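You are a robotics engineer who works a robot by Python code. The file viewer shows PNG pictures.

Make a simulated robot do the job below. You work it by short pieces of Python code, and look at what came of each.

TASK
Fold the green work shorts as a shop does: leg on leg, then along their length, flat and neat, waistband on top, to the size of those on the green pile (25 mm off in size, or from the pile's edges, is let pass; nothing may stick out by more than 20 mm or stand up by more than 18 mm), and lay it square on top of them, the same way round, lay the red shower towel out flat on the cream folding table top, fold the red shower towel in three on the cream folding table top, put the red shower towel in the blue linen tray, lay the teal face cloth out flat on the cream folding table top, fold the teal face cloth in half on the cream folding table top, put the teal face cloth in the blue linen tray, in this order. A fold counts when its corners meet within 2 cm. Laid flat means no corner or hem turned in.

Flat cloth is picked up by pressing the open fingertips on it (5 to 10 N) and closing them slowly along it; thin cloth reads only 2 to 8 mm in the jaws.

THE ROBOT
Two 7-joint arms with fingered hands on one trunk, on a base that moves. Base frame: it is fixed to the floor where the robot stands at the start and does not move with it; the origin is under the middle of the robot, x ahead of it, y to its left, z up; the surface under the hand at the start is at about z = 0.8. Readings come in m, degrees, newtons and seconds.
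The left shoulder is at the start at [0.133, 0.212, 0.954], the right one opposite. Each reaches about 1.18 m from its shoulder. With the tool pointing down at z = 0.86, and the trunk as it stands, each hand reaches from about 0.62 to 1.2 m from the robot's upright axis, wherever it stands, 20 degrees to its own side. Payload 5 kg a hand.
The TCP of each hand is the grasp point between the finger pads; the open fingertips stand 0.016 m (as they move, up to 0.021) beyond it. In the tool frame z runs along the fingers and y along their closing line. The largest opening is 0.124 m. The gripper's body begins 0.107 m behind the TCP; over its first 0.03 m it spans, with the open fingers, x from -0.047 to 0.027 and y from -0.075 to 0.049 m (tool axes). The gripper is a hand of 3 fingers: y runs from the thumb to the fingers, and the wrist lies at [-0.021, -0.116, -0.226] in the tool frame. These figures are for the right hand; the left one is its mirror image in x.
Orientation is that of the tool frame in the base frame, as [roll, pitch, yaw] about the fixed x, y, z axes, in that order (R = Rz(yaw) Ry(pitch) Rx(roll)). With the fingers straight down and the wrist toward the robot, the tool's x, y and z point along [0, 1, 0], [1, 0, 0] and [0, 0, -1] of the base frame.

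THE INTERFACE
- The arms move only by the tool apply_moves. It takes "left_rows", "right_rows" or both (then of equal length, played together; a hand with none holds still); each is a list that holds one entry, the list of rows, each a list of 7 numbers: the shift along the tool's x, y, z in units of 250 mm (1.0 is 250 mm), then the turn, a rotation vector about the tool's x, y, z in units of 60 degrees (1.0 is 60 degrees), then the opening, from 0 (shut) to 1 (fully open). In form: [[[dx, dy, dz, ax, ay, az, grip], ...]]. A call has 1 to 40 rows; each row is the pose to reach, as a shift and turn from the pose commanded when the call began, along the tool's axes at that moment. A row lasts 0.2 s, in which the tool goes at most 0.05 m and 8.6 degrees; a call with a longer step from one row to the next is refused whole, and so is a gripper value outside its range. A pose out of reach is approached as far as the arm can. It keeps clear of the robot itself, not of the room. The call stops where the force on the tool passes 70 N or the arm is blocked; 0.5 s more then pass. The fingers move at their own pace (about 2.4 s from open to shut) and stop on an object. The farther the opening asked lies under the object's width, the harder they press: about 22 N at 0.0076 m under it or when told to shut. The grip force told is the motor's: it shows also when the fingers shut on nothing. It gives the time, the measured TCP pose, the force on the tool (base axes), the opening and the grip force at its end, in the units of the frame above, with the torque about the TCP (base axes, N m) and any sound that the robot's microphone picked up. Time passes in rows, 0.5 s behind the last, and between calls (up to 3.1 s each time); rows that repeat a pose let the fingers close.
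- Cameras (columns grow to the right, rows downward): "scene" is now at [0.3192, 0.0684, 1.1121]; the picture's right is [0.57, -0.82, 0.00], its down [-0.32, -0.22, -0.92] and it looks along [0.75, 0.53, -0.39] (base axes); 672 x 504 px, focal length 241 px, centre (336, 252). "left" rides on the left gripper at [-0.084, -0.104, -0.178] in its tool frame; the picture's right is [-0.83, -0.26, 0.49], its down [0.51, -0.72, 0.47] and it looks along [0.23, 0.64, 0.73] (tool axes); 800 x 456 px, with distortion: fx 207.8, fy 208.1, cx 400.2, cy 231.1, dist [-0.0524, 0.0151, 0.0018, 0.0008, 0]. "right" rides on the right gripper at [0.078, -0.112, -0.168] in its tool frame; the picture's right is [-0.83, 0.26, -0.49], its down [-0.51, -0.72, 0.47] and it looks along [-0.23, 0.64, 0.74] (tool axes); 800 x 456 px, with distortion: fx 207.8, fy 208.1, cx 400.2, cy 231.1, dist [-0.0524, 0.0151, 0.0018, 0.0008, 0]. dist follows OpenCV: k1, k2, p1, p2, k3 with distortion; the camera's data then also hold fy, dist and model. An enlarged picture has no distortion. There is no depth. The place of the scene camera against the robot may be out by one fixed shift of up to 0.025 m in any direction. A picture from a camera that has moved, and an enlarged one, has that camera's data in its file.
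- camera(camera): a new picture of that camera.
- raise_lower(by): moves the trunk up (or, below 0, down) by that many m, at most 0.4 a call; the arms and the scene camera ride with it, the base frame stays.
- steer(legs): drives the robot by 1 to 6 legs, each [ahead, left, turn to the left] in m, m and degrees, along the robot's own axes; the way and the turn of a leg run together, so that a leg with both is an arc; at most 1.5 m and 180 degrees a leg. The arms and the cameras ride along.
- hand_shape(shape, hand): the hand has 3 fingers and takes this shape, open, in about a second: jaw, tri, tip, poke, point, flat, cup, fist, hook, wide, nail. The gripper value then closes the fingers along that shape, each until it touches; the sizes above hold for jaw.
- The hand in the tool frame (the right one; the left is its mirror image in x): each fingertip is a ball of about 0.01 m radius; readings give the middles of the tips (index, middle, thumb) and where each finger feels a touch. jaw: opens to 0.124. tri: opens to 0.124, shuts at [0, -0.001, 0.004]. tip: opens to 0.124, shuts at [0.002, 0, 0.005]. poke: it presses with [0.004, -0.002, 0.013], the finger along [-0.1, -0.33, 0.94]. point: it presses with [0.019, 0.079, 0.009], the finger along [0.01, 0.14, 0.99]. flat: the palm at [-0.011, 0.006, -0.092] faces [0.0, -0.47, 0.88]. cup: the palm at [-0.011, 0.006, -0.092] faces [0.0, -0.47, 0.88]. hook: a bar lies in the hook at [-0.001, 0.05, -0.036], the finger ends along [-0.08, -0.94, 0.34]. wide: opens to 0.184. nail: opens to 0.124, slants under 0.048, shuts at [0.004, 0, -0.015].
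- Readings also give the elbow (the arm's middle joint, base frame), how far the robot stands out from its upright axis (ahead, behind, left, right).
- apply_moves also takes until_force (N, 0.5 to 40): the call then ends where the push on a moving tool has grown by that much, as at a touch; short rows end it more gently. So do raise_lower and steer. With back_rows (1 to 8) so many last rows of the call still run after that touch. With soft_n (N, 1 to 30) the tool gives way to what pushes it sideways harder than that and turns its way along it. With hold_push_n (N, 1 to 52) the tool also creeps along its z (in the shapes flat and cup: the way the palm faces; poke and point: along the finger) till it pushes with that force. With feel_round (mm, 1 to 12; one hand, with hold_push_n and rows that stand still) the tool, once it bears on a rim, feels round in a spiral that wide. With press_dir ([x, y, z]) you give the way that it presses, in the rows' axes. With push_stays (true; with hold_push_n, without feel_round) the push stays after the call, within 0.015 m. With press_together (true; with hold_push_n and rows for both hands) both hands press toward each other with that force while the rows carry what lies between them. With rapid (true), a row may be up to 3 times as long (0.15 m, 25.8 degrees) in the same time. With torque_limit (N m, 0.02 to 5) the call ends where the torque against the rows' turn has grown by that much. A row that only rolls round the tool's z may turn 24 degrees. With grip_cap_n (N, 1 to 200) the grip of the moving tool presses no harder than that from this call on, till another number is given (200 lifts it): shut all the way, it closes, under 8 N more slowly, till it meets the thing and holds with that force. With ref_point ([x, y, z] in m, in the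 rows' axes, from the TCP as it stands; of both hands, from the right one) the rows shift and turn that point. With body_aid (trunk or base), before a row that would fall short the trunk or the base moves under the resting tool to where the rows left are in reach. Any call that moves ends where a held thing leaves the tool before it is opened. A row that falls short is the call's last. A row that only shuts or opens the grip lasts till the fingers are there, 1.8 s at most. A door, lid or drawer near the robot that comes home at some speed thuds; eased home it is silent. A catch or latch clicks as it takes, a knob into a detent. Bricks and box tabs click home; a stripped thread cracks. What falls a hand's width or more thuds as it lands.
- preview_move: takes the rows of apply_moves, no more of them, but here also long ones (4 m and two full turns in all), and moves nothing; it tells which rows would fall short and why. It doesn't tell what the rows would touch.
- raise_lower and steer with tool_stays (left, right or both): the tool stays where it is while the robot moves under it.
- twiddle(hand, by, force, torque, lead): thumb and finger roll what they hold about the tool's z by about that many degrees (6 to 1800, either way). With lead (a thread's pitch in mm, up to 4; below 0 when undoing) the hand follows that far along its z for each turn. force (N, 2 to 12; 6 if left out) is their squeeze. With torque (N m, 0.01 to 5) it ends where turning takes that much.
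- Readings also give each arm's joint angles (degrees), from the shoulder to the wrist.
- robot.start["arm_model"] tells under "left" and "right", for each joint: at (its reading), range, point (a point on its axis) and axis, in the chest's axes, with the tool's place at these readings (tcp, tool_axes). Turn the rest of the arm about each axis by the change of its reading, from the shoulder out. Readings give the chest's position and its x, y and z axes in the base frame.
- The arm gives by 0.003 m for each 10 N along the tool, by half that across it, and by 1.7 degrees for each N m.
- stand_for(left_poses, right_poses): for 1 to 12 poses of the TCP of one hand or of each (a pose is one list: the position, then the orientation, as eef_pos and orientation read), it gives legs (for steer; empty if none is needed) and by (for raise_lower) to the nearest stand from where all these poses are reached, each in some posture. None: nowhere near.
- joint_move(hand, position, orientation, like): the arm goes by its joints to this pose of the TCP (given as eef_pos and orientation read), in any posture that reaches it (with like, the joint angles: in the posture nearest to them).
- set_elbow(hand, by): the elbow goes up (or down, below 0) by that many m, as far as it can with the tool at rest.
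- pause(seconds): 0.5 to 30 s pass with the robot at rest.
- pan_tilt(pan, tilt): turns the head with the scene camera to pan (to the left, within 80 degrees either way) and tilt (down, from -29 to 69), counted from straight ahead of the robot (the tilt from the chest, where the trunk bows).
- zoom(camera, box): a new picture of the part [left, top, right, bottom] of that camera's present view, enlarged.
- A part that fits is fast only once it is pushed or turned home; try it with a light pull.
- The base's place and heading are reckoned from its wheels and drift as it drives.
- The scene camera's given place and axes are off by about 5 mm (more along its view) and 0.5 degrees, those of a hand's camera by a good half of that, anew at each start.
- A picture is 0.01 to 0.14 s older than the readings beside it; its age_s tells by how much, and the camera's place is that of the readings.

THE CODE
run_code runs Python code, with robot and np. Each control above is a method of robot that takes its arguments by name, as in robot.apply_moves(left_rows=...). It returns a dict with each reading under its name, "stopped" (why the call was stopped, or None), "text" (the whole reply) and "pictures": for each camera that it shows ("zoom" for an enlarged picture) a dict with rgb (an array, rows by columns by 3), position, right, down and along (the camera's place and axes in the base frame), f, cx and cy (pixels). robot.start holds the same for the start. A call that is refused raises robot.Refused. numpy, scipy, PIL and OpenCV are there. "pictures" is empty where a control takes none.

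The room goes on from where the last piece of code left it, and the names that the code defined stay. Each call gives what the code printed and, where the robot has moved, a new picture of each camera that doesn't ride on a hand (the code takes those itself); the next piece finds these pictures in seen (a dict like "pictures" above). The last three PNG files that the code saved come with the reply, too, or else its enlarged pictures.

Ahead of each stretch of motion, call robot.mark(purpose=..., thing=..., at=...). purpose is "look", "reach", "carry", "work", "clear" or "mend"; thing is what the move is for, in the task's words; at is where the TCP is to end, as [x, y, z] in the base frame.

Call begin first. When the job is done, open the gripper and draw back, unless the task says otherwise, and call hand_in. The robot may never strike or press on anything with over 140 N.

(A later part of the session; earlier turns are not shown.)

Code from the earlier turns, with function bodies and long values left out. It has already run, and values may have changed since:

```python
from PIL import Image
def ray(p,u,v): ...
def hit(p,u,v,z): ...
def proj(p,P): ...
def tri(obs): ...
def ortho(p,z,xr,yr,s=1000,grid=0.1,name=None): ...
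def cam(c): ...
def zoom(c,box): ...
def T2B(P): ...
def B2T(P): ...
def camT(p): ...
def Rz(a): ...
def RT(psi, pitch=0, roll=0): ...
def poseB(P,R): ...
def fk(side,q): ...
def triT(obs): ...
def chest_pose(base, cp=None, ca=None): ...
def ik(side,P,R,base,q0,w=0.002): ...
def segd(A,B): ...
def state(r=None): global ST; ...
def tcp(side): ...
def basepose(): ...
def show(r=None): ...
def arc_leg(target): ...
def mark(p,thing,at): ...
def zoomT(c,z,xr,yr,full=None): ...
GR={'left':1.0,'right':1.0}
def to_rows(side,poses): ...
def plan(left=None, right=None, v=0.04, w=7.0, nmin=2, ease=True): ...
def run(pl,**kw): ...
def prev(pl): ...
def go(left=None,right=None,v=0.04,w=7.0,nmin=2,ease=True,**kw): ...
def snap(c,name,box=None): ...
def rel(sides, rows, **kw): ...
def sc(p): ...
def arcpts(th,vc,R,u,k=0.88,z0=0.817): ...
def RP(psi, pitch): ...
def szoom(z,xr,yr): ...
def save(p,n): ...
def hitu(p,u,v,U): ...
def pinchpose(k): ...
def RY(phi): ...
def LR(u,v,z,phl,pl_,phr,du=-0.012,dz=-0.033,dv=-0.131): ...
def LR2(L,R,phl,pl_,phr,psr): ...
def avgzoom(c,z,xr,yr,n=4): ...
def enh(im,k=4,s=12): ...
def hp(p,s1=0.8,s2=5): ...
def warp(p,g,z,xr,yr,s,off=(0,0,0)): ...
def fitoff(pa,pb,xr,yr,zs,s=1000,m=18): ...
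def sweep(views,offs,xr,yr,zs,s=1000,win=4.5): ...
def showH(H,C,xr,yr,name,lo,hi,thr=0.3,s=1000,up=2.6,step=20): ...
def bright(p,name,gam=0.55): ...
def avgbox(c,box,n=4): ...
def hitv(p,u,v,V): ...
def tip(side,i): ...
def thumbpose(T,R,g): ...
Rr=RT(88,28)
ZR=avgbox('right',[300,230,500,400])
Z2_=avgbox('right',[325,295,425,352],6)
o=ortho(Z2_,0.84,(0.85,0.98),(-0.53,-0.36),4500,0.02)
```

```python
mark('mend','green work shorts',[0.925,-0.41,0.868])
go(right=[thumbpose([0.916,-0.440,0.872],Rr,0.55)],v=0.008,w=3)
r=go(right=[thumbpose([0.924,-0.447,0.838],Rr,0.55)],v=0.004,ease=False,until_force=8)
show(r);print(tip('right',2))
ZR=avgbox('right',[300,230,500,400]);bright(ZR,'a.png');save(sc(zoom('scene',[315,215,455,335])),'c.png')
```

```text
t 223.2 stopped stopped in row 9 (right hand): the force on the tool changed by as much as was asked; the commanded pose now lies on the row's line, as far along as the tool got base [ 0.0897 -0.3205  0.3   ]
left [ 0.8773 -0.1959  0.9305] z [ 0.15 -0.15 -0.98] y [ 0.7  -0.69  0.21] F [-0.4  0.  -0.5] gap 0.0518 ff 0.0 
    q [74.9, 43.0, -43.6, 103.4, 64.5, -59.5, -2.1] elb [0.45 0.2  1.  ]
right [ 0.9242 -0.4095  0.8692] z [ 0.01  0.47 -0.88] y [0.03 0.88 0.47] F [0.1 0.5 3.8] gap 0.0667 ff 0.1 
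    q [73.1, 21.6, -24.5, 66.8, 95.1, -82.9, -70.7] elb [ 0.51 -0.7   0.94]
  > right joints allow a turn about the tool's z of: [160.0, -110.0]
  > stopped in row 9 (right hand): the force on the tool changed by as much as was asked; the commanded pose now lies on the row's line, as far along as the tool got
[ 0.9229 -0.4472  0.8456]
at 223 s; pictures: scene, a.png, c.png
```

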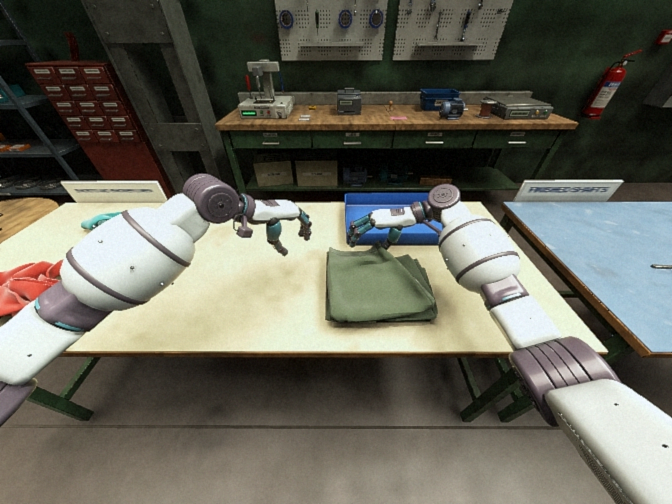

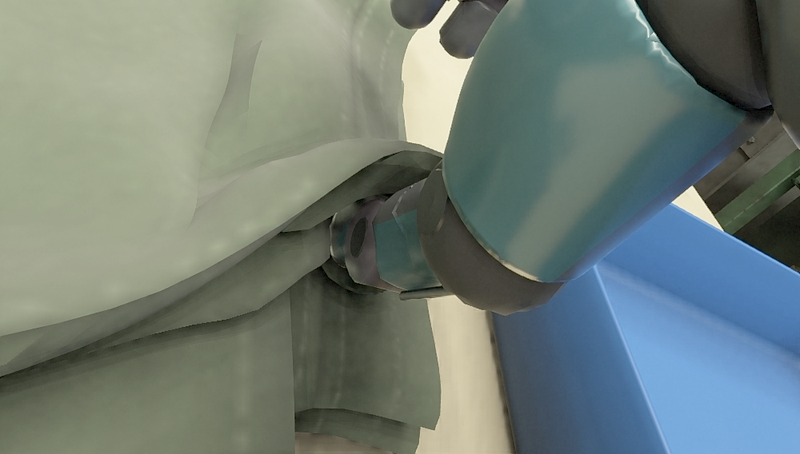

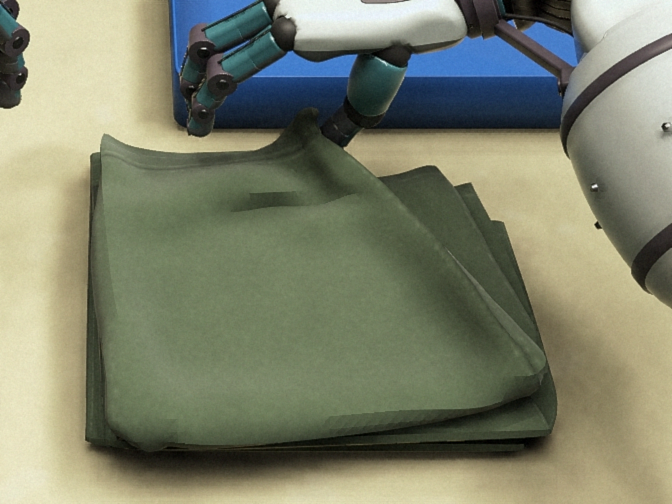

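```python
show(rel(['right'],[([0.011*k,-0.018*k,0],0.55) for k in (0.15,0.35,0.55,0.75,0.9,1.0)]))
ZR=avgbox('right',[300,230,500,400]);bright(ZR,'a.png')
mark('clear','green work shorts',[0.93,-0.50,0.90])
show(go(right=[thumbpose([0.936,-0.468,0.856],Rr,0.55),thumbpose([0.936,-0.51,0.862],Rr,0.55),thumbpose([0.925,-0.55,0.885],RT(80,22),0.45)],v=0.012,w=4))
ZR=avgbox('right',[270,200,500,400]);bright(ZR,'b.png');save(sc(zoom('scene',[315,215,455,335])),'c.png')
```

```text
t 224.9 stopped None base [ 0.0897 -0.3205  0.3   ]
left [ 0.8775 -0.1958  0.9306] z [ 0.15 -0.15 -0.98] y [ 0.7  -0.69  0.21] F [-0.3  0.  -0.6] gap 0.0518 ff 0.0 
    q [74.9, 43.0, -43.6, 103.4, 64.5, -59.5, -2.1] elb [0.45 0.2  1.  ]
right [ 0.935  -0.4261  0.8676] z [ 0.01  0.47 -0.88] y [0.04 0.88 0.47] F [-0.9  1.5  3.5] gap 0.0685 ff 0.0 
    q [74.4, 21.7, -24.0, 63.5, 95.5, -84.1, -72.7] elb [ 0.52 -0.7   0.95]
  > right_touch: [-, -, [0.0055, -0.052, 0.016]]
  > right joints allow a turn about the tool's z of: [230.0, -100.0]
t 227.5 stopped None base [ 0.0897 -0.3205  0.3   ]
left [ 0.8779 -0.1959  0.9301] z [ 0.15 -0.15 -0.98] y [ 0.7  -0.69  0.21] F [-0.3 -0.1 -0.3] gap 0.0518 ff 0.0 
    q [74.9, 43.0, -43.6, 103.4, 64.5, -59.5, -2.1] elb [0.45 0.2  1.  ]
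right [ 0.9316 -0.517   0.9015] z [ 0.07  0.36 -0.93] y [0.15 0.92 0.37] F [ 0.1  0.1 -0.1] gap 0.056 ff 0.1 
    q [73.3, 29.4, -21.9, 71.3, 92.1, -83.7, -64.8] elb [ 0.49 -0.76  0.96]
  > right joints allow a turn about the tool's z of: [150.0, -110.0]
at 228 s; pictures: scene, a.png, b.png, c.png
```

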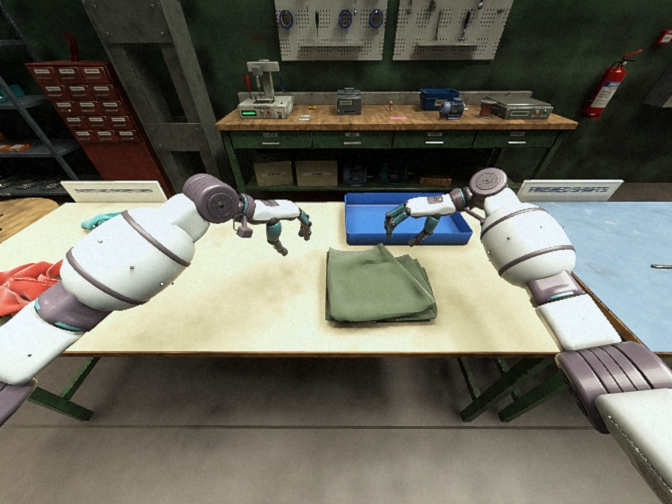

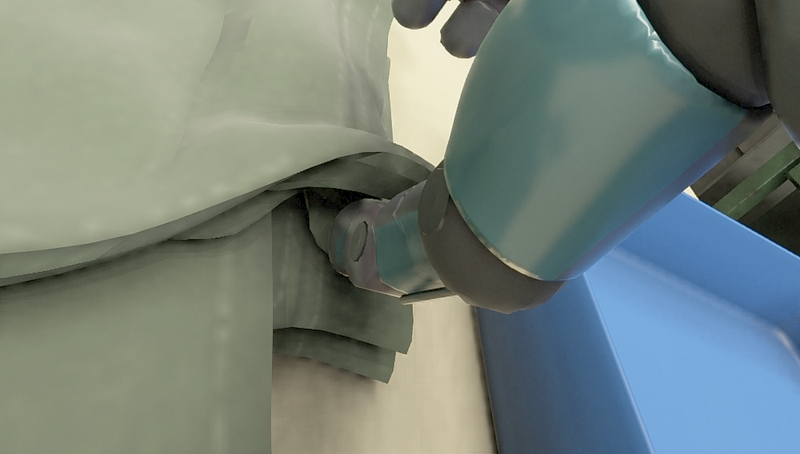

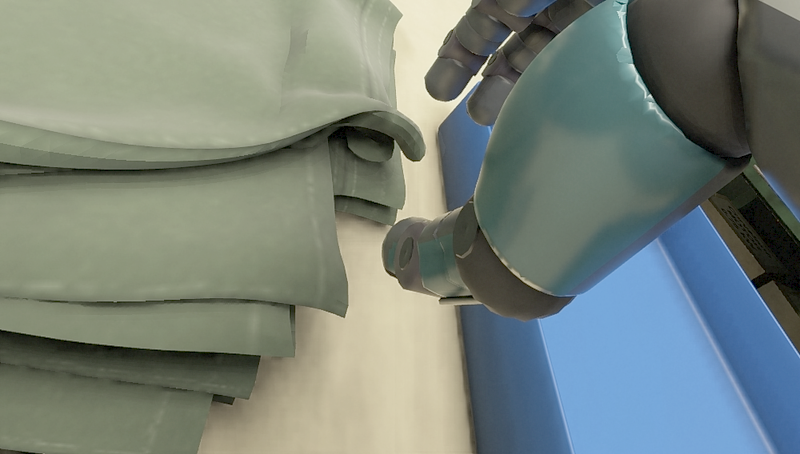

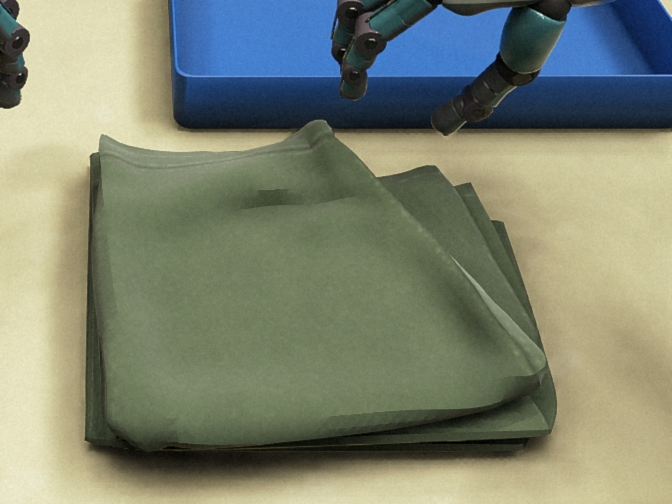

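```python
Z=avgbox('right',[345,228,425,274],6);bright(Z,'a.png',0.45);print(Z['position'])
def heights(xr,yr,z0,patch,zs,name,lo,hi,cams=('right','left','scene')):
    V=[avgzoom(c,z0,xr,yr,3) for c in cams];offs=[(0,0,0)]
    f=[fitoff(V[0],v,*patch,np.arange(z0-0.006,z0+0.0061,0.002)) for v in V[1:]]
    # choose plane height at which the second camera has no lateral offset
    k=int(np.argmin([abs(a[3])+(1 if a[1]<0.35 else 0) for a in f[0]]))
    for ff in f: offs.append((ff[k][2],ff[k][3],0))
    print([ff[k] for ff in f])
    H,C=sweep(V,offs,xr,yr,zs);showH(H,C,xr,yr,name,lo,hi);return V,offs,H,C
V,offs,H,C=heights((0.65,1.0),(-0.63,-0.26),0.846,((0.75,0.83),(-0.48,-0.38)),np.arange(0.825,0.89,0.001),'b.png',0.82,0.885)
```

```text
[ 0.8426 -0.6466  1.0042]
[(np.float64(0.846), 0.55, np.float64(-0.008), np.float64(0.002)), (np.float64(0.846), 0.54, np.float64(0.0), np.float64(0.004))]
at 228 s; pictures: a.png, b.png
```

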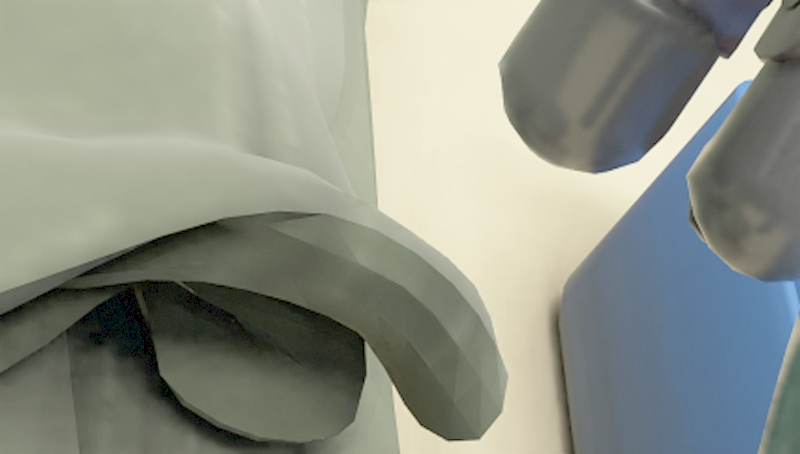

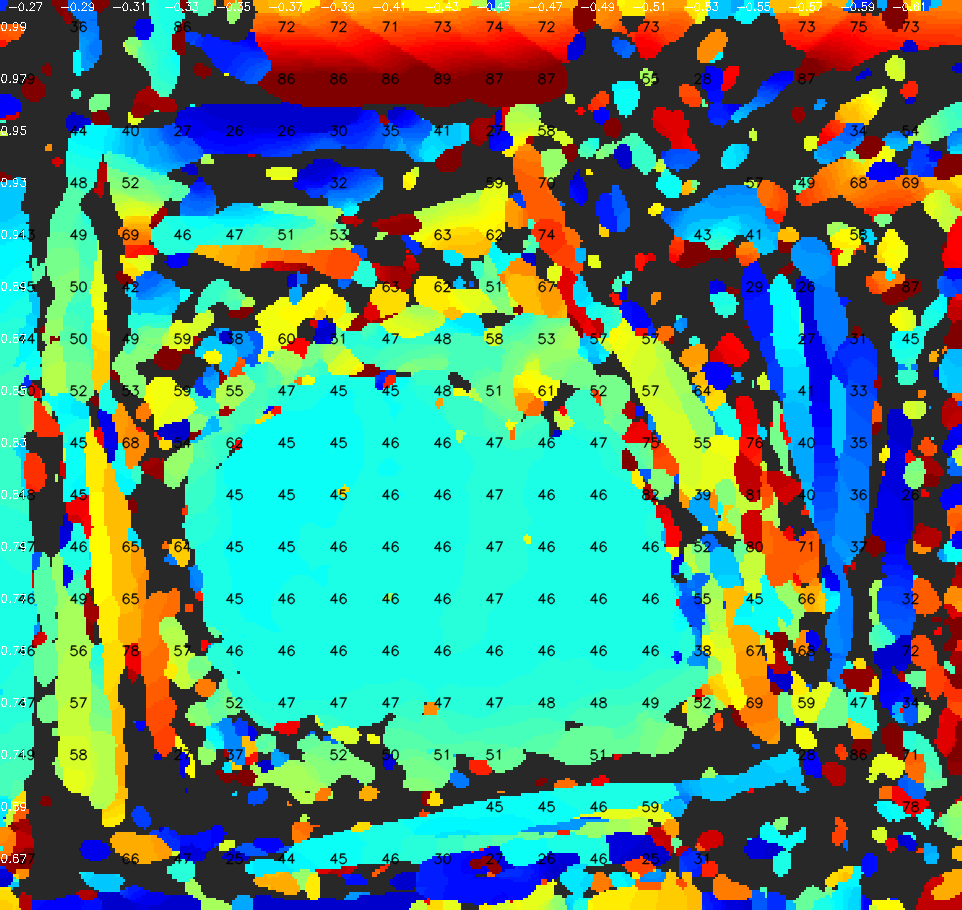

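```python
Rr=RT(88,32)
mark('mend','green work shorts',[0.917,-0.40,0.872])
show(go(right=[thumbpose([0.917,-0.50,0.853],Rr,0.6),thumbpose([0.917,-0.47,0.8495],Rr,0.6),thumbpose([0.917,-0.434,0.849],Rr,0.6)],v=0.010,w=3))
ZR=avgbox('right',[300,230,500,400]);bright(ZR,'a.png')
show(go(right=[thumbpose([0.945,-0.432,0.850],Rr,0.6)],v=0.006,w=3))
ZR=avgbox('right',[300,230,500,400]);bright(ZR,'b.png');save(sc(zoom('scene',[315,215,455,335])),'c.png')
```

```text
t 230.8 stopped None base [ 0.0897 -0.3205  0.3   ]
left [ 0.878  -0.1962  0.9303] z [ 0.15 -0.15 -0.98] y [ 0.7  -0.69  0.21] F [-0.2  0.1 -0.4] gap 0.0518 ff 0.0 
    q [74.9, 43.0, -43.7, 103.4, 64.5, -59.5, -2.1] elb [0.45 0.2  1.  ]
right [ 0.918  -0.3956  0.8766] z [ 0.02  0.53 -0.85] y [0.03 0.85 0.53] F [ 0.2 -0.9  0.2] gap 0.074 ff 0.1 
    q [71.3, 20.6, -22.5, 68.1, 97.1, -82.2, -71.1] elb [ 0.5  -0.69  0.93]
  > right joints allow a turn about the tool's z of: [220.0, -110.0]
t 232.8 stopped None base [ 0.0897 -0.3205  0.3   ]
left [ 0.8779 -0.1962  0.9303] z [ 0.15 -0.15 -0.98] y [ 0.7  -0.69  0.21] F [-0.2  0.1 -0.5] gap 0.0518 ff 0.1 
    q [74.9, 43.0, -43.7, 103.4, 64.5, -59.5, -2.1] elb [0.45 0.2  1.  ]
right [ 0.9463 -0.393   0.8777] z [ 0.02  0.53 -0.85] y [0.03 0.84 0.53] F [-0.3 -0.4 -0.1] gap 0.0752 ff 0.1 
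    q [75.0, 18.6, -22.8, 61.1, 96.7, -83.0, -74.5] elb [ 0.53 -0.67  0.94]
  > right joints allow a turn about the tool's z of: [230.0, -100.0]
at 233 s; pictures: scene, a.png, b.png, c.png
```

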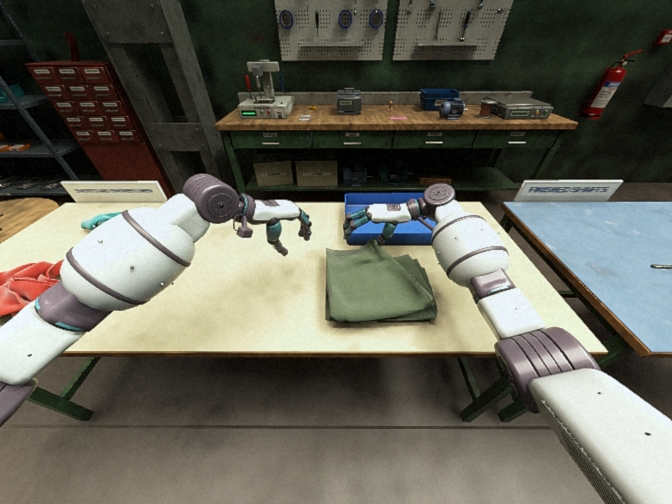

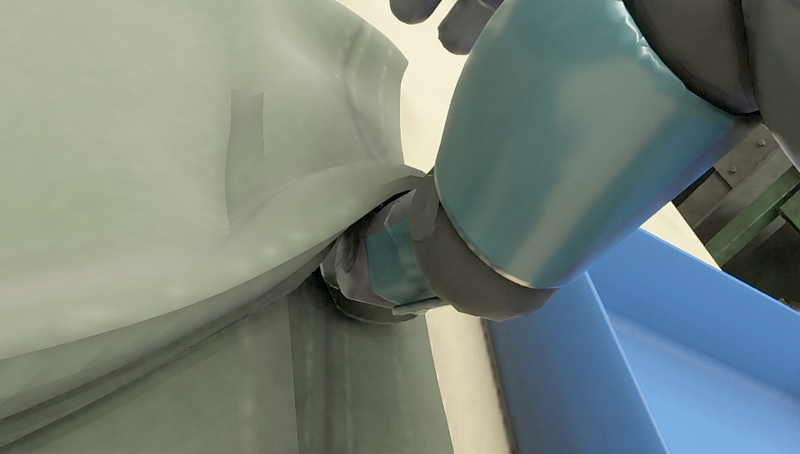

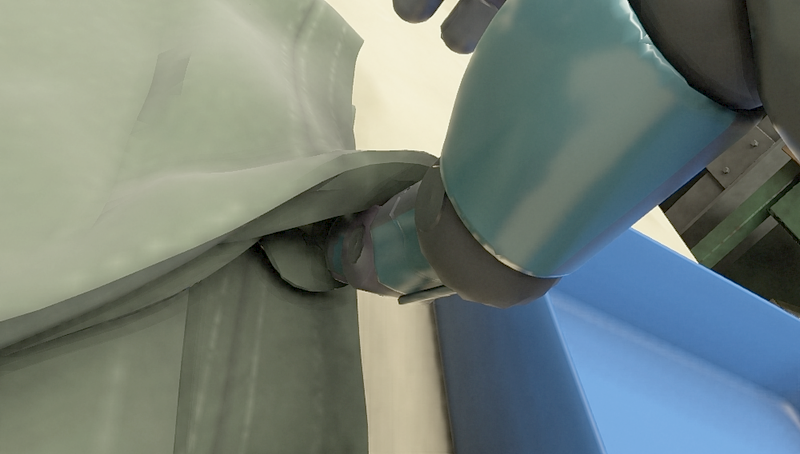

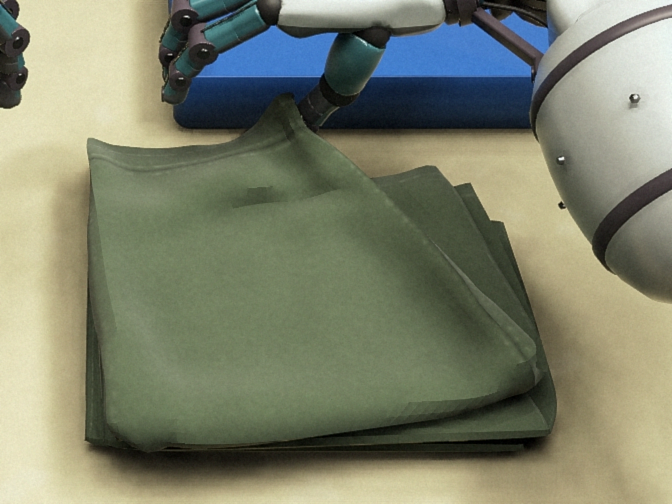

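```python
Rl=RT(-40,15)
pl=plan(left=[([0.84,-0.33,0.92],RT(-42,14),0.15),([0.835,-0.425,0.885],Rl,0.1)],v=0.025)
prev(pl)
mark('mend','green work shorts',[0.835,-0.425,0.86])
run(pl)
show(go(left=[([0.835,-0.425,0.85],Rl,0.1)],v=0.005,ease=False,until_force=12))
save(sc(zoom('scene',[315,215,455,335])),'a.png');snap('left','b.png')
```

```text
rows 12 every row is in reach
left fingertips at the last pose, as now bent (base frame): [[0.96, -0.144, 0.89], [0.968, -0.12, 0.89], [0.895, -0.11, 0.872]]
t 238.7 stopped stopped in row 8 (left hand): the force on the tool changed by as much as was asked; the commanded pose now lies on the row's line, as far along as the tool got base [ 0.0898 -0.3206  0.3   ]
left [ 0.834  -0.4257  0.8603] z [ 0.19 -0.16 -0.97] y [ 0.74 -0.62  0.25] F [-0.2 -0.2  4.5] gap 0.0118 ff 0.0 
    q [70.4, 23.0, -52.8, 105.6, 32.3, -61.9, 21.0] elb [0.48 0.05 0.91]
right [ 0.946  -0.3932  0.8779] z [ 0.02  0.53 -0.85] y [0.03 0.84 0.53] F [ 0.1 -0.1  0.1] gap 0.0733 ff 0.1 
    q [75.0, 18.6, -22.8, 61.2, 96.7, -82.9, -74.4] elb [ 0.53 -0.67  0.94]
  > left joints allow a turn about the tool's z of: [200.0, -110.0]
  > stopped in row 8 (left hand): the force on the tool changed by as much as was asked; the commanded pose now lies on the row's line, as far along as the tool got
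at 239 s; pictures: scene, a.png, b.png
```

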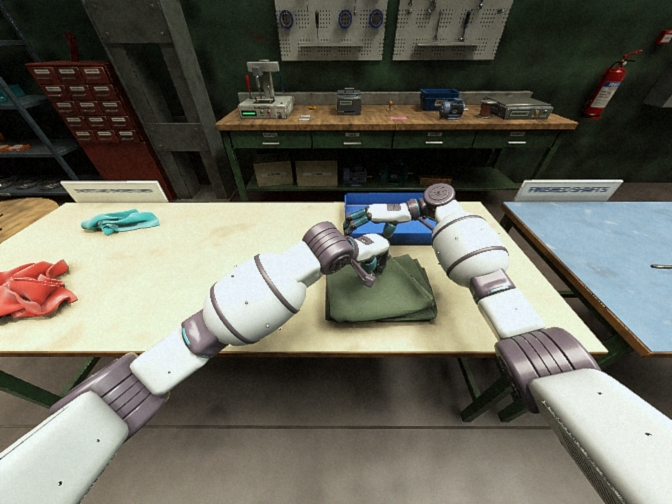

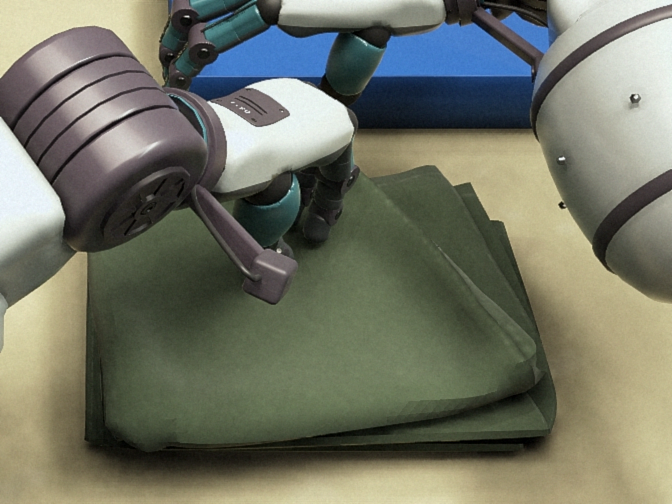

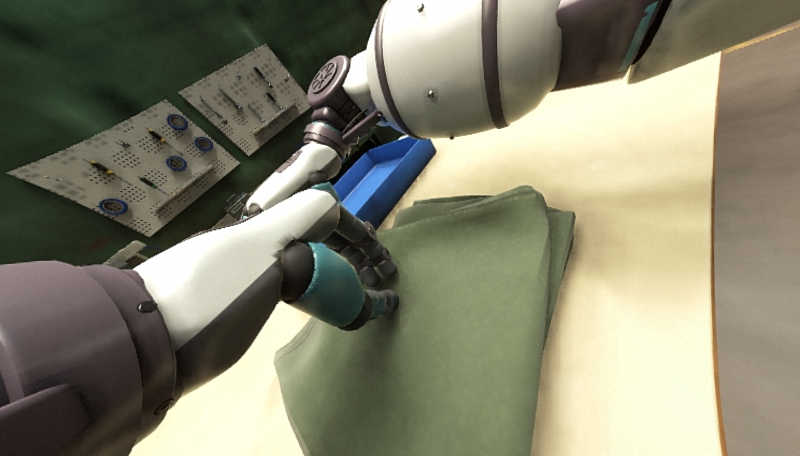

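```python
rel(['left'],[([0,0,-0.0015],0.1),([0,0,-0.003],0.1)])
show(go(right=[thumbpose([0.962,-0.432,0.851],Rr,0.6)],v=0.005,w=3))
ZR=avgbox('right',[300,230,500,400]);bright(ZR,'a.png')
show(go(right=[thumbpose([0.976,-0.432,0.853],Rr,0.6)],v=0.005,w=3))
ZR=avgbox('right',[300,230,500,400]);bright(ZR,'b.png')
```

```text
t 241.5 stopped None base [ 0.0897 -0.3205  0.3   ]
left [ 0.8341 -0.4255  0.8592] z [ 0.2  -0.16 -0.97] y [ 0.74 -0.62  0.26] F [0.2 0.8 9.1] gap 0.0134 ff 0.1 
    q [70.3, 23.0, -52.8, 105.5, 32.2, -61.8, 20.9] elb [0.48 0.05 0.91]
right [ 0.9639 -0.3933  0.8783] z [ 0.02  0.53 -0.85] y [0.03 0.85 0.53] F [-0.1 -0.3  0. ] gap 0.0732 ff 0.1 
    q [77.7, 17.4, -23.2, 56.2, 96.2, -83.6, -76.5] elb [ 0.54 -0.66  0.96]
  > right joints allow a turn about the tool's z of: [240.0, -60.0]
t 242.8 stopped None base [ 0.0897 -0.3205  0.3   ]
left [ 0.8341 -0.4255  0.8596] z [ 0.2  -0.16 -0.97] y [ 0.74 -0.62  0.26] F [ 0.5  0.7 10. ] gap 0.0116 ff 0.0 
    q [70.3, 23.0, -52.8, 105.5, 32.2, -61.8, 20.9] elb [0.48 0.05 0.91]
right [ 0.9774 -0.3943  0.8796] z [ 0.01  0.53 -0.85] y [0.03 0.85 0.53] F [-0.  -0.3  0.1] gap 0.0732 ff 0.1 
    q [80.0, 16.3, -23.3, 51.6, 96.1, -84.4, -78.1] elb [ 0.55 -0.65  0.97]
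  > right joints allow a turn about the tool's z of: [240.0, -40.0]
at 243 s; pictures: scene, a.png, b.png
```

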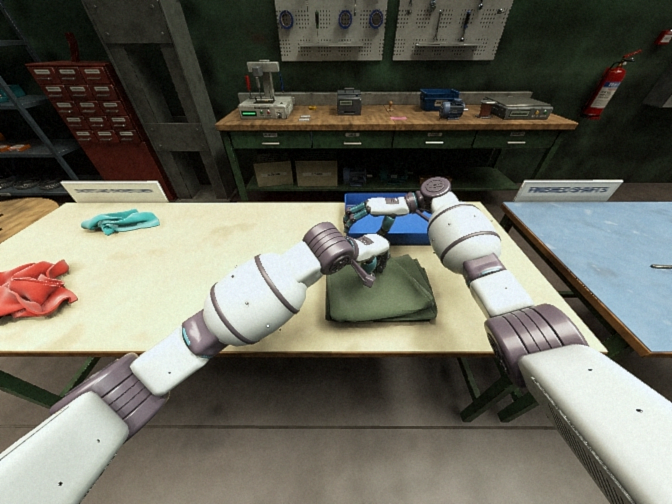

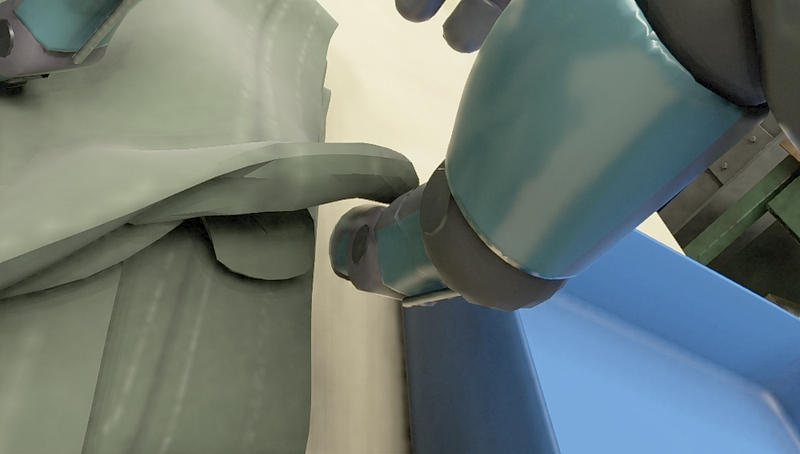

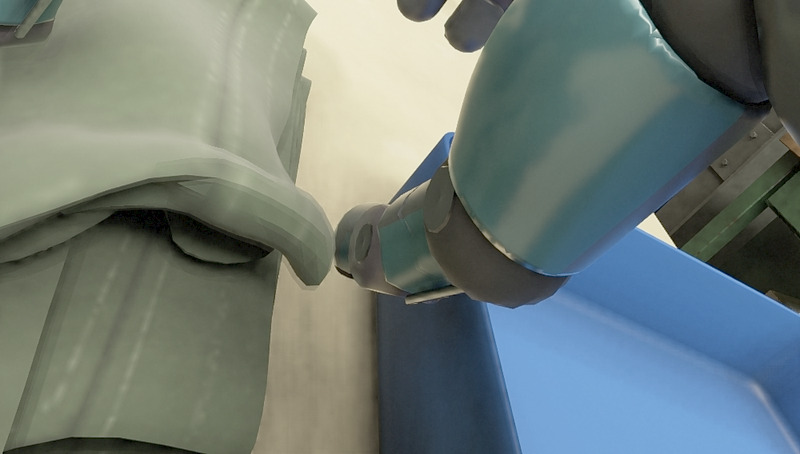

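```python
mark('mend','green work shorts',[0.92,-0.42,0.91])
pl=plan(left=[([0.836,-0.424,0.89],Rl,0.2),([0.88,-0.40,0.915],RT(-55,5),0.4),([0.925,-0.40,0.915],RT(-65,0),0.45)],
        right=[([0.977,-0.45,0.90],Rr,0.55),([0.96,-0.55,0.915],RT(80,25),0.45),([0.93,-0.61,0.91],RT(70,20),0.4)],v=0.022,w=6)
prev(pl);show(run(pl))
ZR=avgzoom('right',0.85,(0.88,0.98),(-0.51,-0.38));bright(ZR,'a.png');ZL=avgzoom('left',0.85,(0.88,0.98),(-0.51,-0.38));bright(ZL,'b.png');Zs=avgzoom('scene',0.85,(0.85,1.0),(-0.53,-0.33));bright(Zs,'c.png')
```

```text
rows 12 every row is in reach
left fingertips at the last pose, as now bent (base frame): [[1.01, -0.085, 0.905], [1.028, -0.069, 0.905], [0.993, -0.055, 0.906]]
right fingertips at the last pose, as now bent (base frame): [[1.072, -0.218, 0.921], [1.097, -0.22, 0.921], [1.08, -0.308, 0.89]]
t 246.8 stopped None base [ 0.0897 -0.3205  0.3   ]
left [ 0.9252 -0.399   0.9091] z [ 0.01 -0.   -1.  ] y [ 0.42 -0.91  0.01] F [-0.   0.2  0.4] gap 0.0545 ff 0.0 
    q [88.6, 17.5, -54.1, 78.6, 67.6, -71.5, -18.7] elb [0.58 0.01 1.02]
right [ 0.9307 -0.6096  0.9092] z [ 0.12  0.32 -0.94] y [0.33 0.88 0.34] F [ 0.1 -0.1  0. ] gap 0.0505 ff 0.1 
    q [70.3, 35.9, -17.9, 73.8, 91.2, -80.6, -60.0] elb [ 0.46 -0.81  0.96]
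  > left joints allow a turn about the tool's z of: [90.0, -110.0]
  > right joints allow a turn about the tool's z of: [210.0, -120.0]
at 247 s; pictures: scene, a.png, b.png, c.png
```

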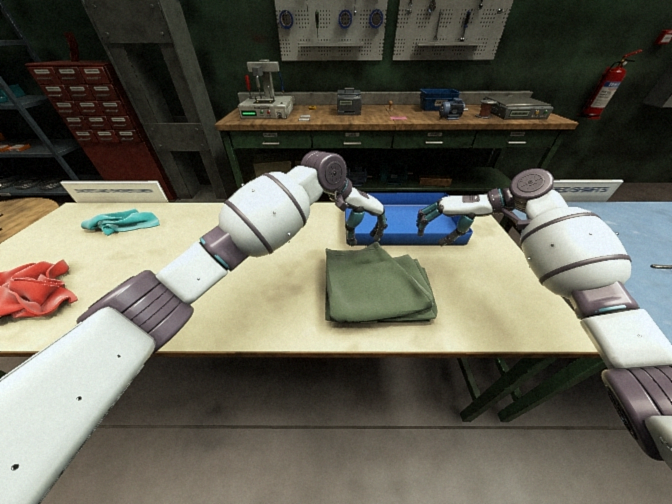

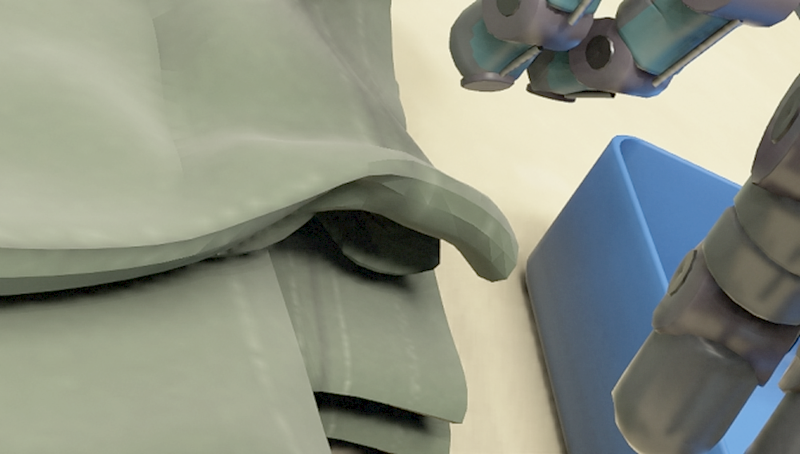

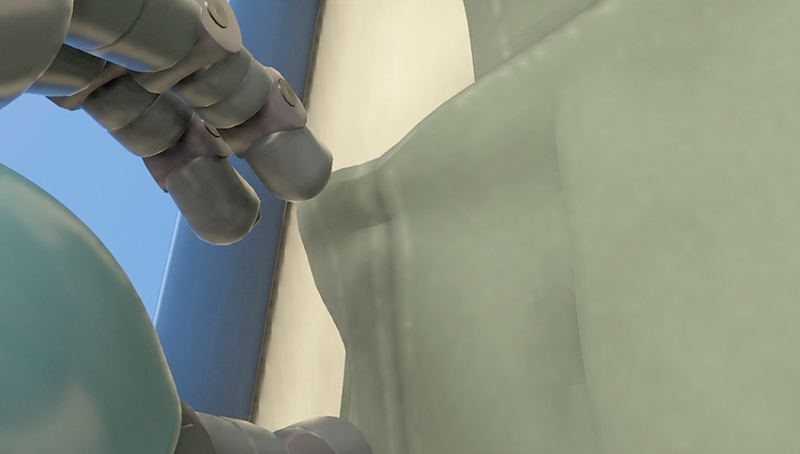

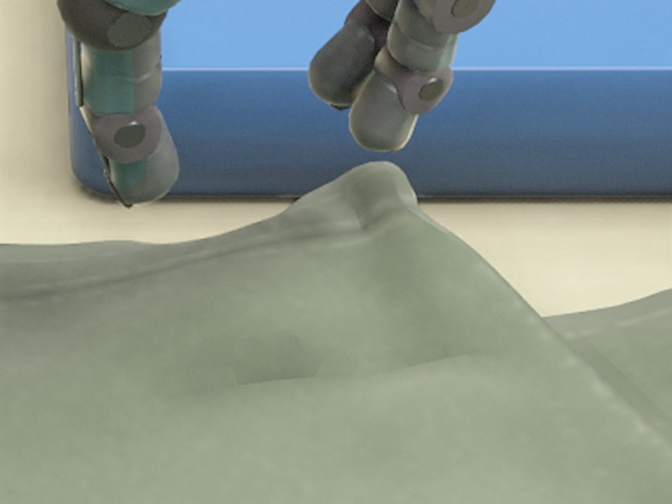

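```python
print('neck',tri([(ZR,372,175),(ZL,383,158),(Zs,415,205)]))
print('tip',tri([(ZR,512,245),(ZL,300,200)]))
print('top',tri([(ZR,455,180),(Zs,385,162),(ZL,335,190)]))
print('lobe',hit(ZR,390,273,0.835),hit(ZR,438,265,0.836))
```

```text
neck (array([ 0.9215, -0.456 ,  0.8685]), [0.0077, 0.0058, 0.0033])
tip (array([ 0.9612, -0.4484,  0.8573]), [0.0028, 0.0028])
top (array([ 0.9402, -0.4482,  0.8697]), [0.0047, 0.004, 0.0034])
lobe [ 0.9351 -0.4486  0.835 ] [ 0.9493 -0.4389  0.836 ]
at 247 s; pictures: none, as the robot has not moved
```

```python
Rl=RT(-78,-12)
pl=plan(left=[([0.942,-0.447,0.895],Rl,0.42),([0.943,-0.447,0.864],Rl,0.42)],v=0.015,w=5)
prev(pl);mark('mend','green work shorts',[0.943,-0.447,0.864]);run(pl)
rel(['left'],[([0,0.010*k,0.003*k],0.42*(1-k)) for k in list(np.linspace(0,1,8)[1:])+[1]])
show(go(left=[([0.937,-0.425,0.895],RT(-76,0),0),([0.905,-0.385,0.93],RT(-70,18),0),([0.865,-0.35,0.935],RT(-62,30),0)],v=0.014,w=5))
ZR=avgzoom('right',0.85,(0.86,0.98),(-0.51,-0.34));bright(ZR,'a.png');snap('left','b.png');Zs=avgzoom('scene',0.85,(0.82,1.0),(-0.55,-0.28));bright(Zs,'c.png')
```

```text
rows 8 every row is in reach
left fingertips at the last pose, as now bent (base frame): [[1.049, -0.142, 0.852], [1.07, -0.129, 0.852], [1.019, -0.074, 0.87]]
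t 255.1 stopped None base [ 0.0897 -0.3205  0.3   ]
left [ 0.8655 -0.3498  0.9354] z [ 0.23 -0.43 -0.87] y [ 0.4  -0.77  0.49] F [ 0.3  0.1 -0.4] gap 0.0 ff 22.0 
    q [68.5, 30.3, -39.4, 100.7, 73.8, -49.4, -24.4] elb [0.46 0.11 0.93]
right [ 0.9308 -0.6097  0.909 ] z [ 0.12  0.32 -0.94] y [0.33 0.88 0.34] F [ 0.4 -0.4  0.1] gap 0.0505 ff 0.1 
    q [70.3, 35.9, -18.0, 73.8, 91.1, -80.6, -60.0] elb [ 0.46 -0.81  0.96]
  > left joints allow a turn about the tool's z of: [170.0, -140.0]
at 255 s; pictures: scene, a.png, b.png, c.png
```

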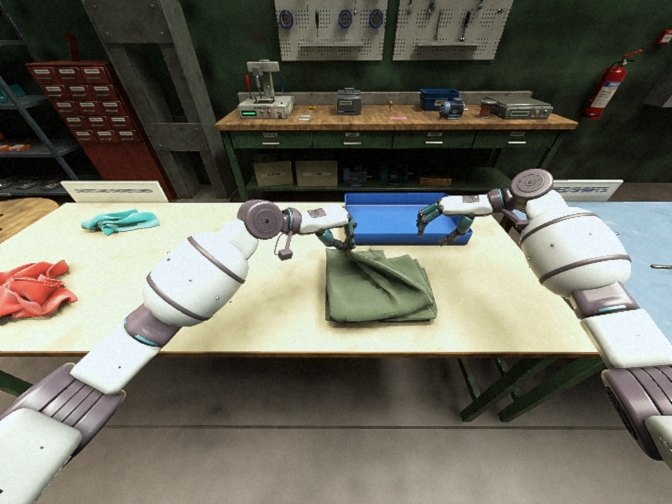

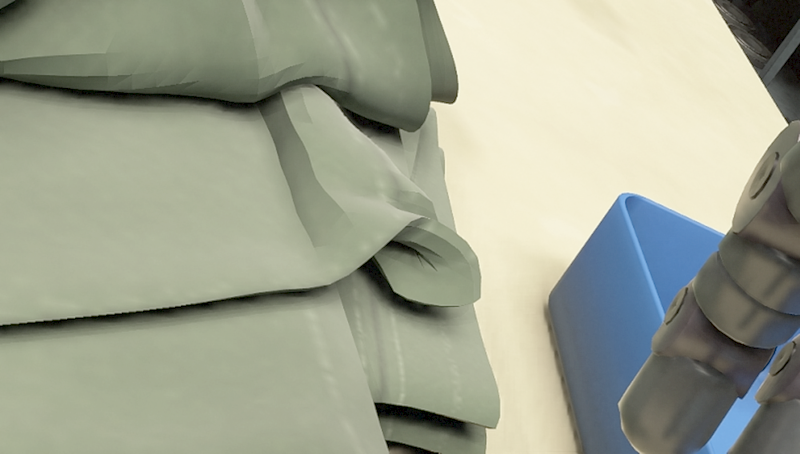

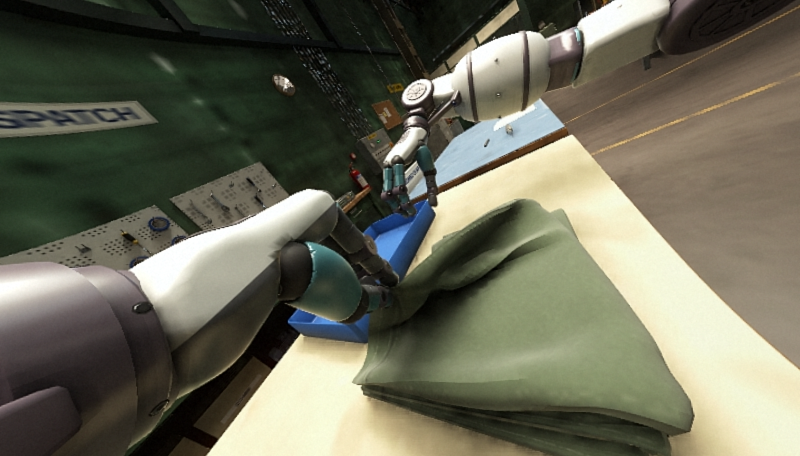

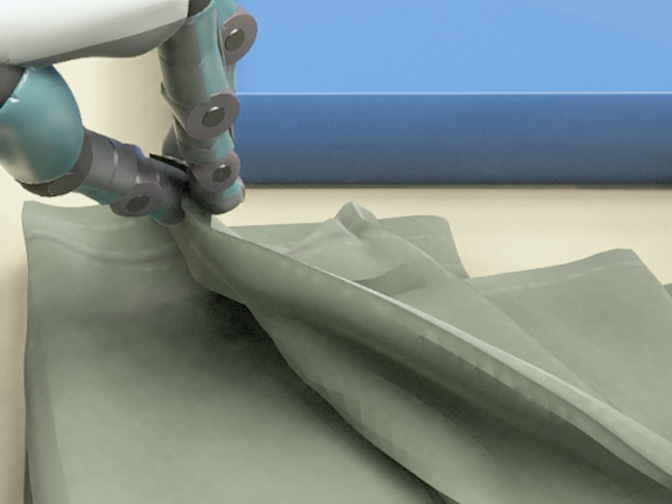

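```python
ZR=avgzoom('right',0.845,(0.885,0.965),(-0.485,-0.385),6);bright(ZR,'a.png',0.7);Zs=avgzoom('scene',0.845,(0.87,0.97),(-0.50,-0.36),6);bright(Zs,'b.png',0.7)
A=ortho(ZR,0.845,(0.85,0.98),(-0.51,-0.34),3500,0.02);B=ortho(Zs,0.845,(0.85,0.98),(-0.51,-0.34),3500,0.02)
Image.fromarray(((np.hstack([A,B])/255.)**0.7*255).astype(np.uint8)).save('c.png');print(ZR['position'],Zs['position'])
```

```text
[ 0.8206 -0.7194  1.017 ] [ 0.3447 -0.3242  1.3669]
at 255 s; pictures: a.png, b.png, c.png
```

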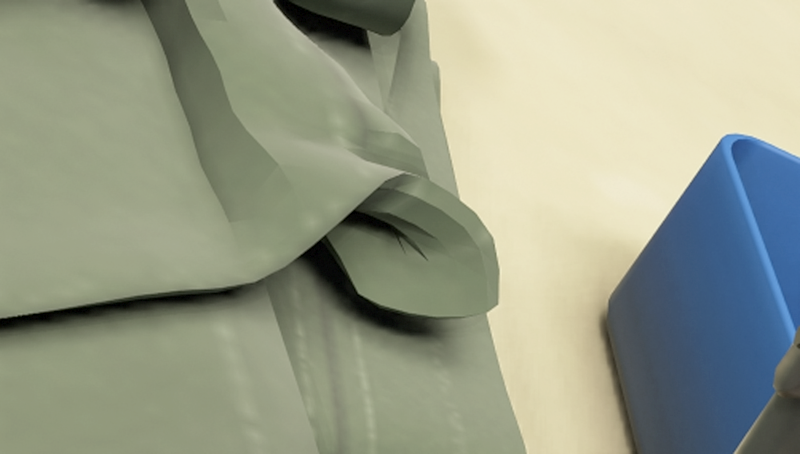

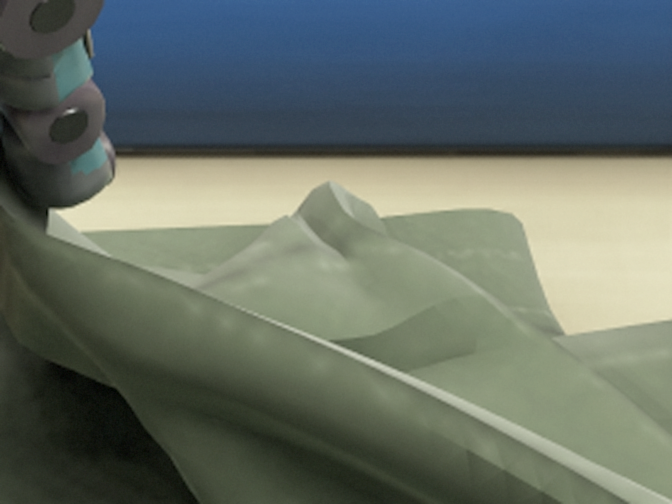

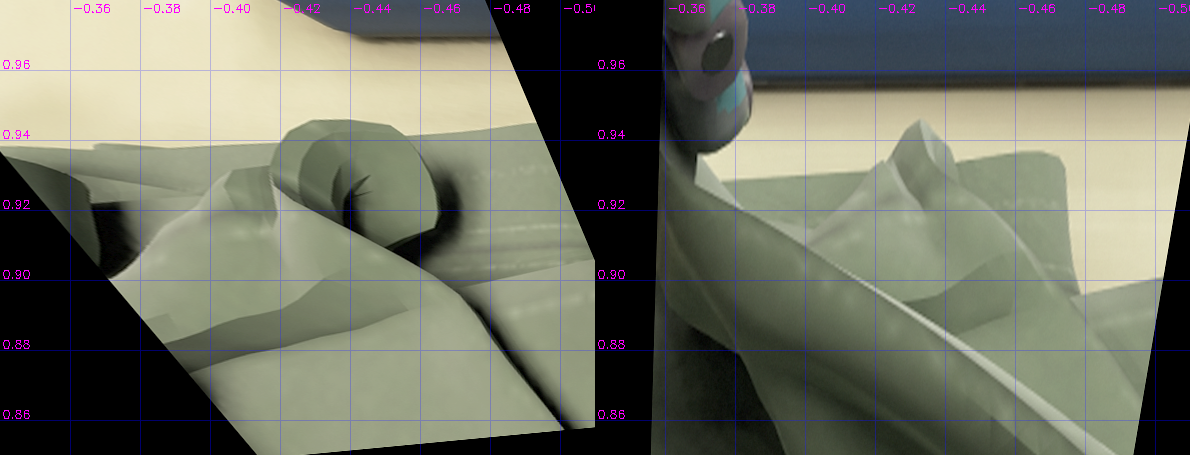

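```python
Rr=RT(75,3)
pl=plan(right=[([0.925,-0.50,0.91],RT(72,10),0.1),([0.915,-0.425,0.885],Rr,0.03)],v=0.02)
prev(pl);mark('mend','green work shorts',[0.926,-0.45,0.85]);run(pl)
go(right=[([0.924,-0.446,0.858],Rr,0.03)],v=0.007)
show(rel(['right'],[([0.001,-0.002,-0.004],.03),([0.002,-0.004,-0.006],.03)]+[([0.002,-0.004,-0.006],.03)]*8,hold_push_n=20))
ZR=avgbox('right',[300,200,500,350]);bright(ZR,'a.png',0.7)
show(go(right=[([0.926,-0.455,0.88],Rr,0.03),([0.925,-0.52,0.90],RT(75,12),0.03)],v=0.02))
ZR=avgzoom('right',0.845,(0.885,0.965),(-0.485,-0.385),4);bright(ZR,'b.png',0.7);Zs=avgzoom('scene',0.845,(0.87,0.97),(-0.50,-0.36),4);bright(Zs,'c.png',0.7)
```

```text
rows 11 every row is in reach
right fingertips at the last pose, as now bent (base frame): [[0.992, -0.061, 0.883], [1.017, -0.06, 0.883], [1.006, -0.131, 0.881]]
t 262.8 stopped None base [ 0.0897 -0.3205  0.3   ]
left [ 0.8638 -0.3496  0.9374] z [ 0.24 -0.44 -0.87] y [ 0.4  -0.77  0.5 ] F [ 0.2  0.  -0.4] gap 0.0 ff 22.0 
    q [68.4, 30.2, -39.2, 100.6, 74.2, -49.2, -24.6] elb [0.46 0.11 0.93]
right [ 0.925  -0.4468  0.8476] z [ 0.02  0.06 -1.  ] y [0.25 0.97 0.07] F [-1.6  1.  20.1] gap 0.0036 ff 0.0 
    q [75.6, 26.5, -34.1, 76.3, 75.1, -80.2, -49.3] elb [ 0.51 -0.73  0.96]
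  > left_mean force: [0.16, -0.01, -0.27]
  > right_mean force: [-1.1, 1.3, 18.74]
  > right joints allow a turn about the tool's z of: [120.0, -130.0]
t 264.7 stopped None base [ 0.0897 -0.3205  0.3   ]
left [ 0.8656 -0.3498  0.9361] z [ 0.23 -0.44 -0.87] y [ 0.4  -0.77  0.5 ] F [ 0.2 -0.1 -0.3] gap 0.0 ff 22.1 
    q [68.4, 30.2, -39.2, 100.6, 74.2, -49.2, -24.6] elb [0.46 0.11 0.93]
right [ 0.9261 -0.521   0.89  ] z [ 0.05  0.19 -0.98] y [0.26 0.95 0.19] F [ 0.1 -0.1  0. ] gap 0.0022 ff 0.0 
    q [73.9, 31.6, -26.5, 76.7, 83.5, -82.0, -54.7] elb [ 0.49 -0.77  0.97]
  > right joints allow a turn about the tool's z of: [140.0, -120.0]
at 265 s; pictures: scene, a.png, b.png, c.png
```

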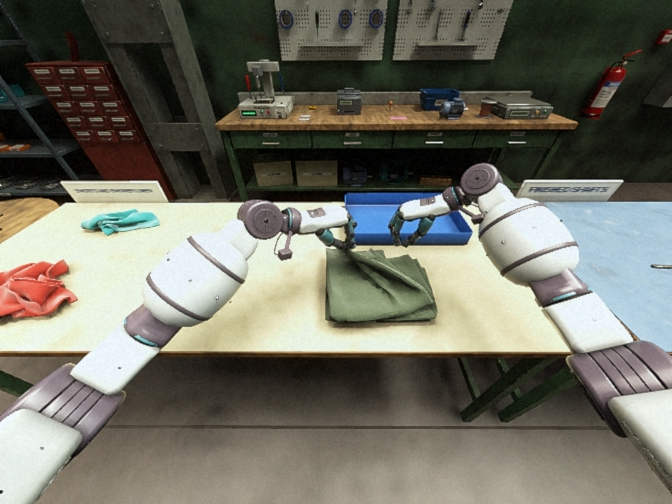

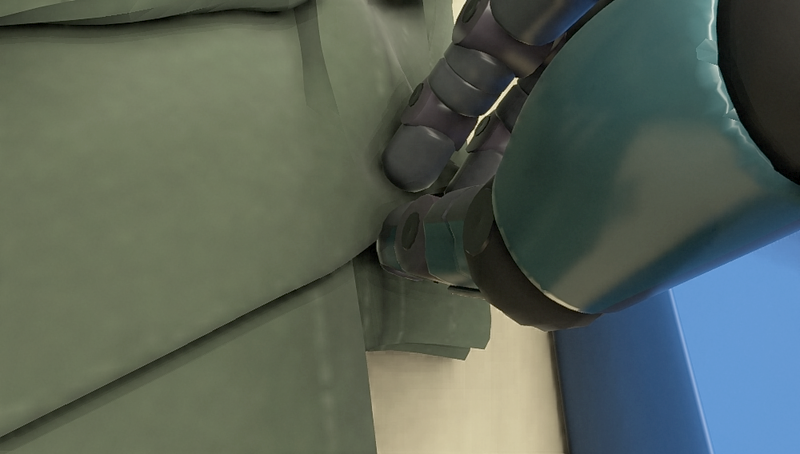

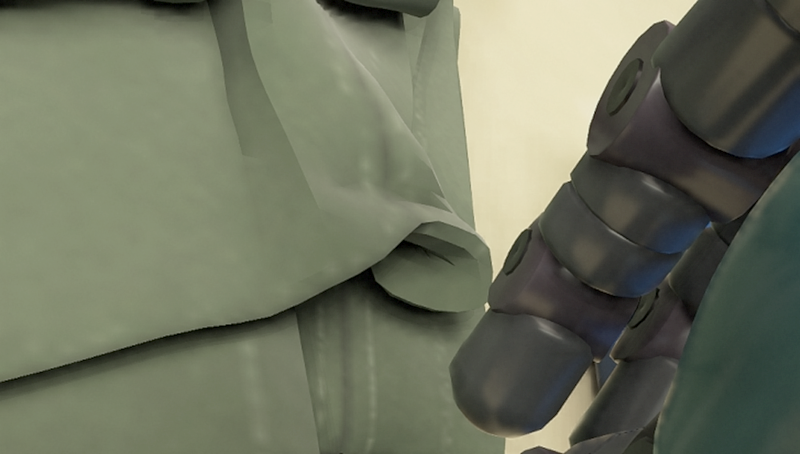

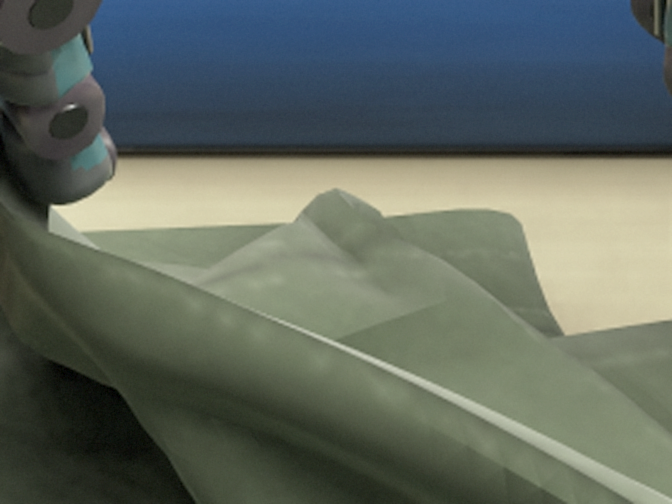

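```python
print(tcp('left'),tcp('right'),basepose(),GR)
p=cam('scene'); save(p,'a.png')
p=cam('right'); save(p,'b.png')
p=cam('left'); bright(p,'c.png',0.7)
```

```text
(array([ 0.8656, -0.3498,  0.9361]), array([[ 0.8854,  0.4018,  0.2338],
       [ 0.4648, -0.7672, -0.442 ],
       [ 0.0017,  0.5   , -0.866 ]])) (array([ 0.9261, -0.521 ,  0.89  ]), array([[-0.965 ,  0.2572,  0.0509],
       [ 0.2622,  0.9466,  0.1874],
       [-0.    ,  0.1942, -0.981 ]])) [ 0.0897 -0.3205  0.3   ] {'left': np.float64(0.0), 'right': np.float64(0.03)}
at 265 s; pictures: a.png, b.png, c.png
```

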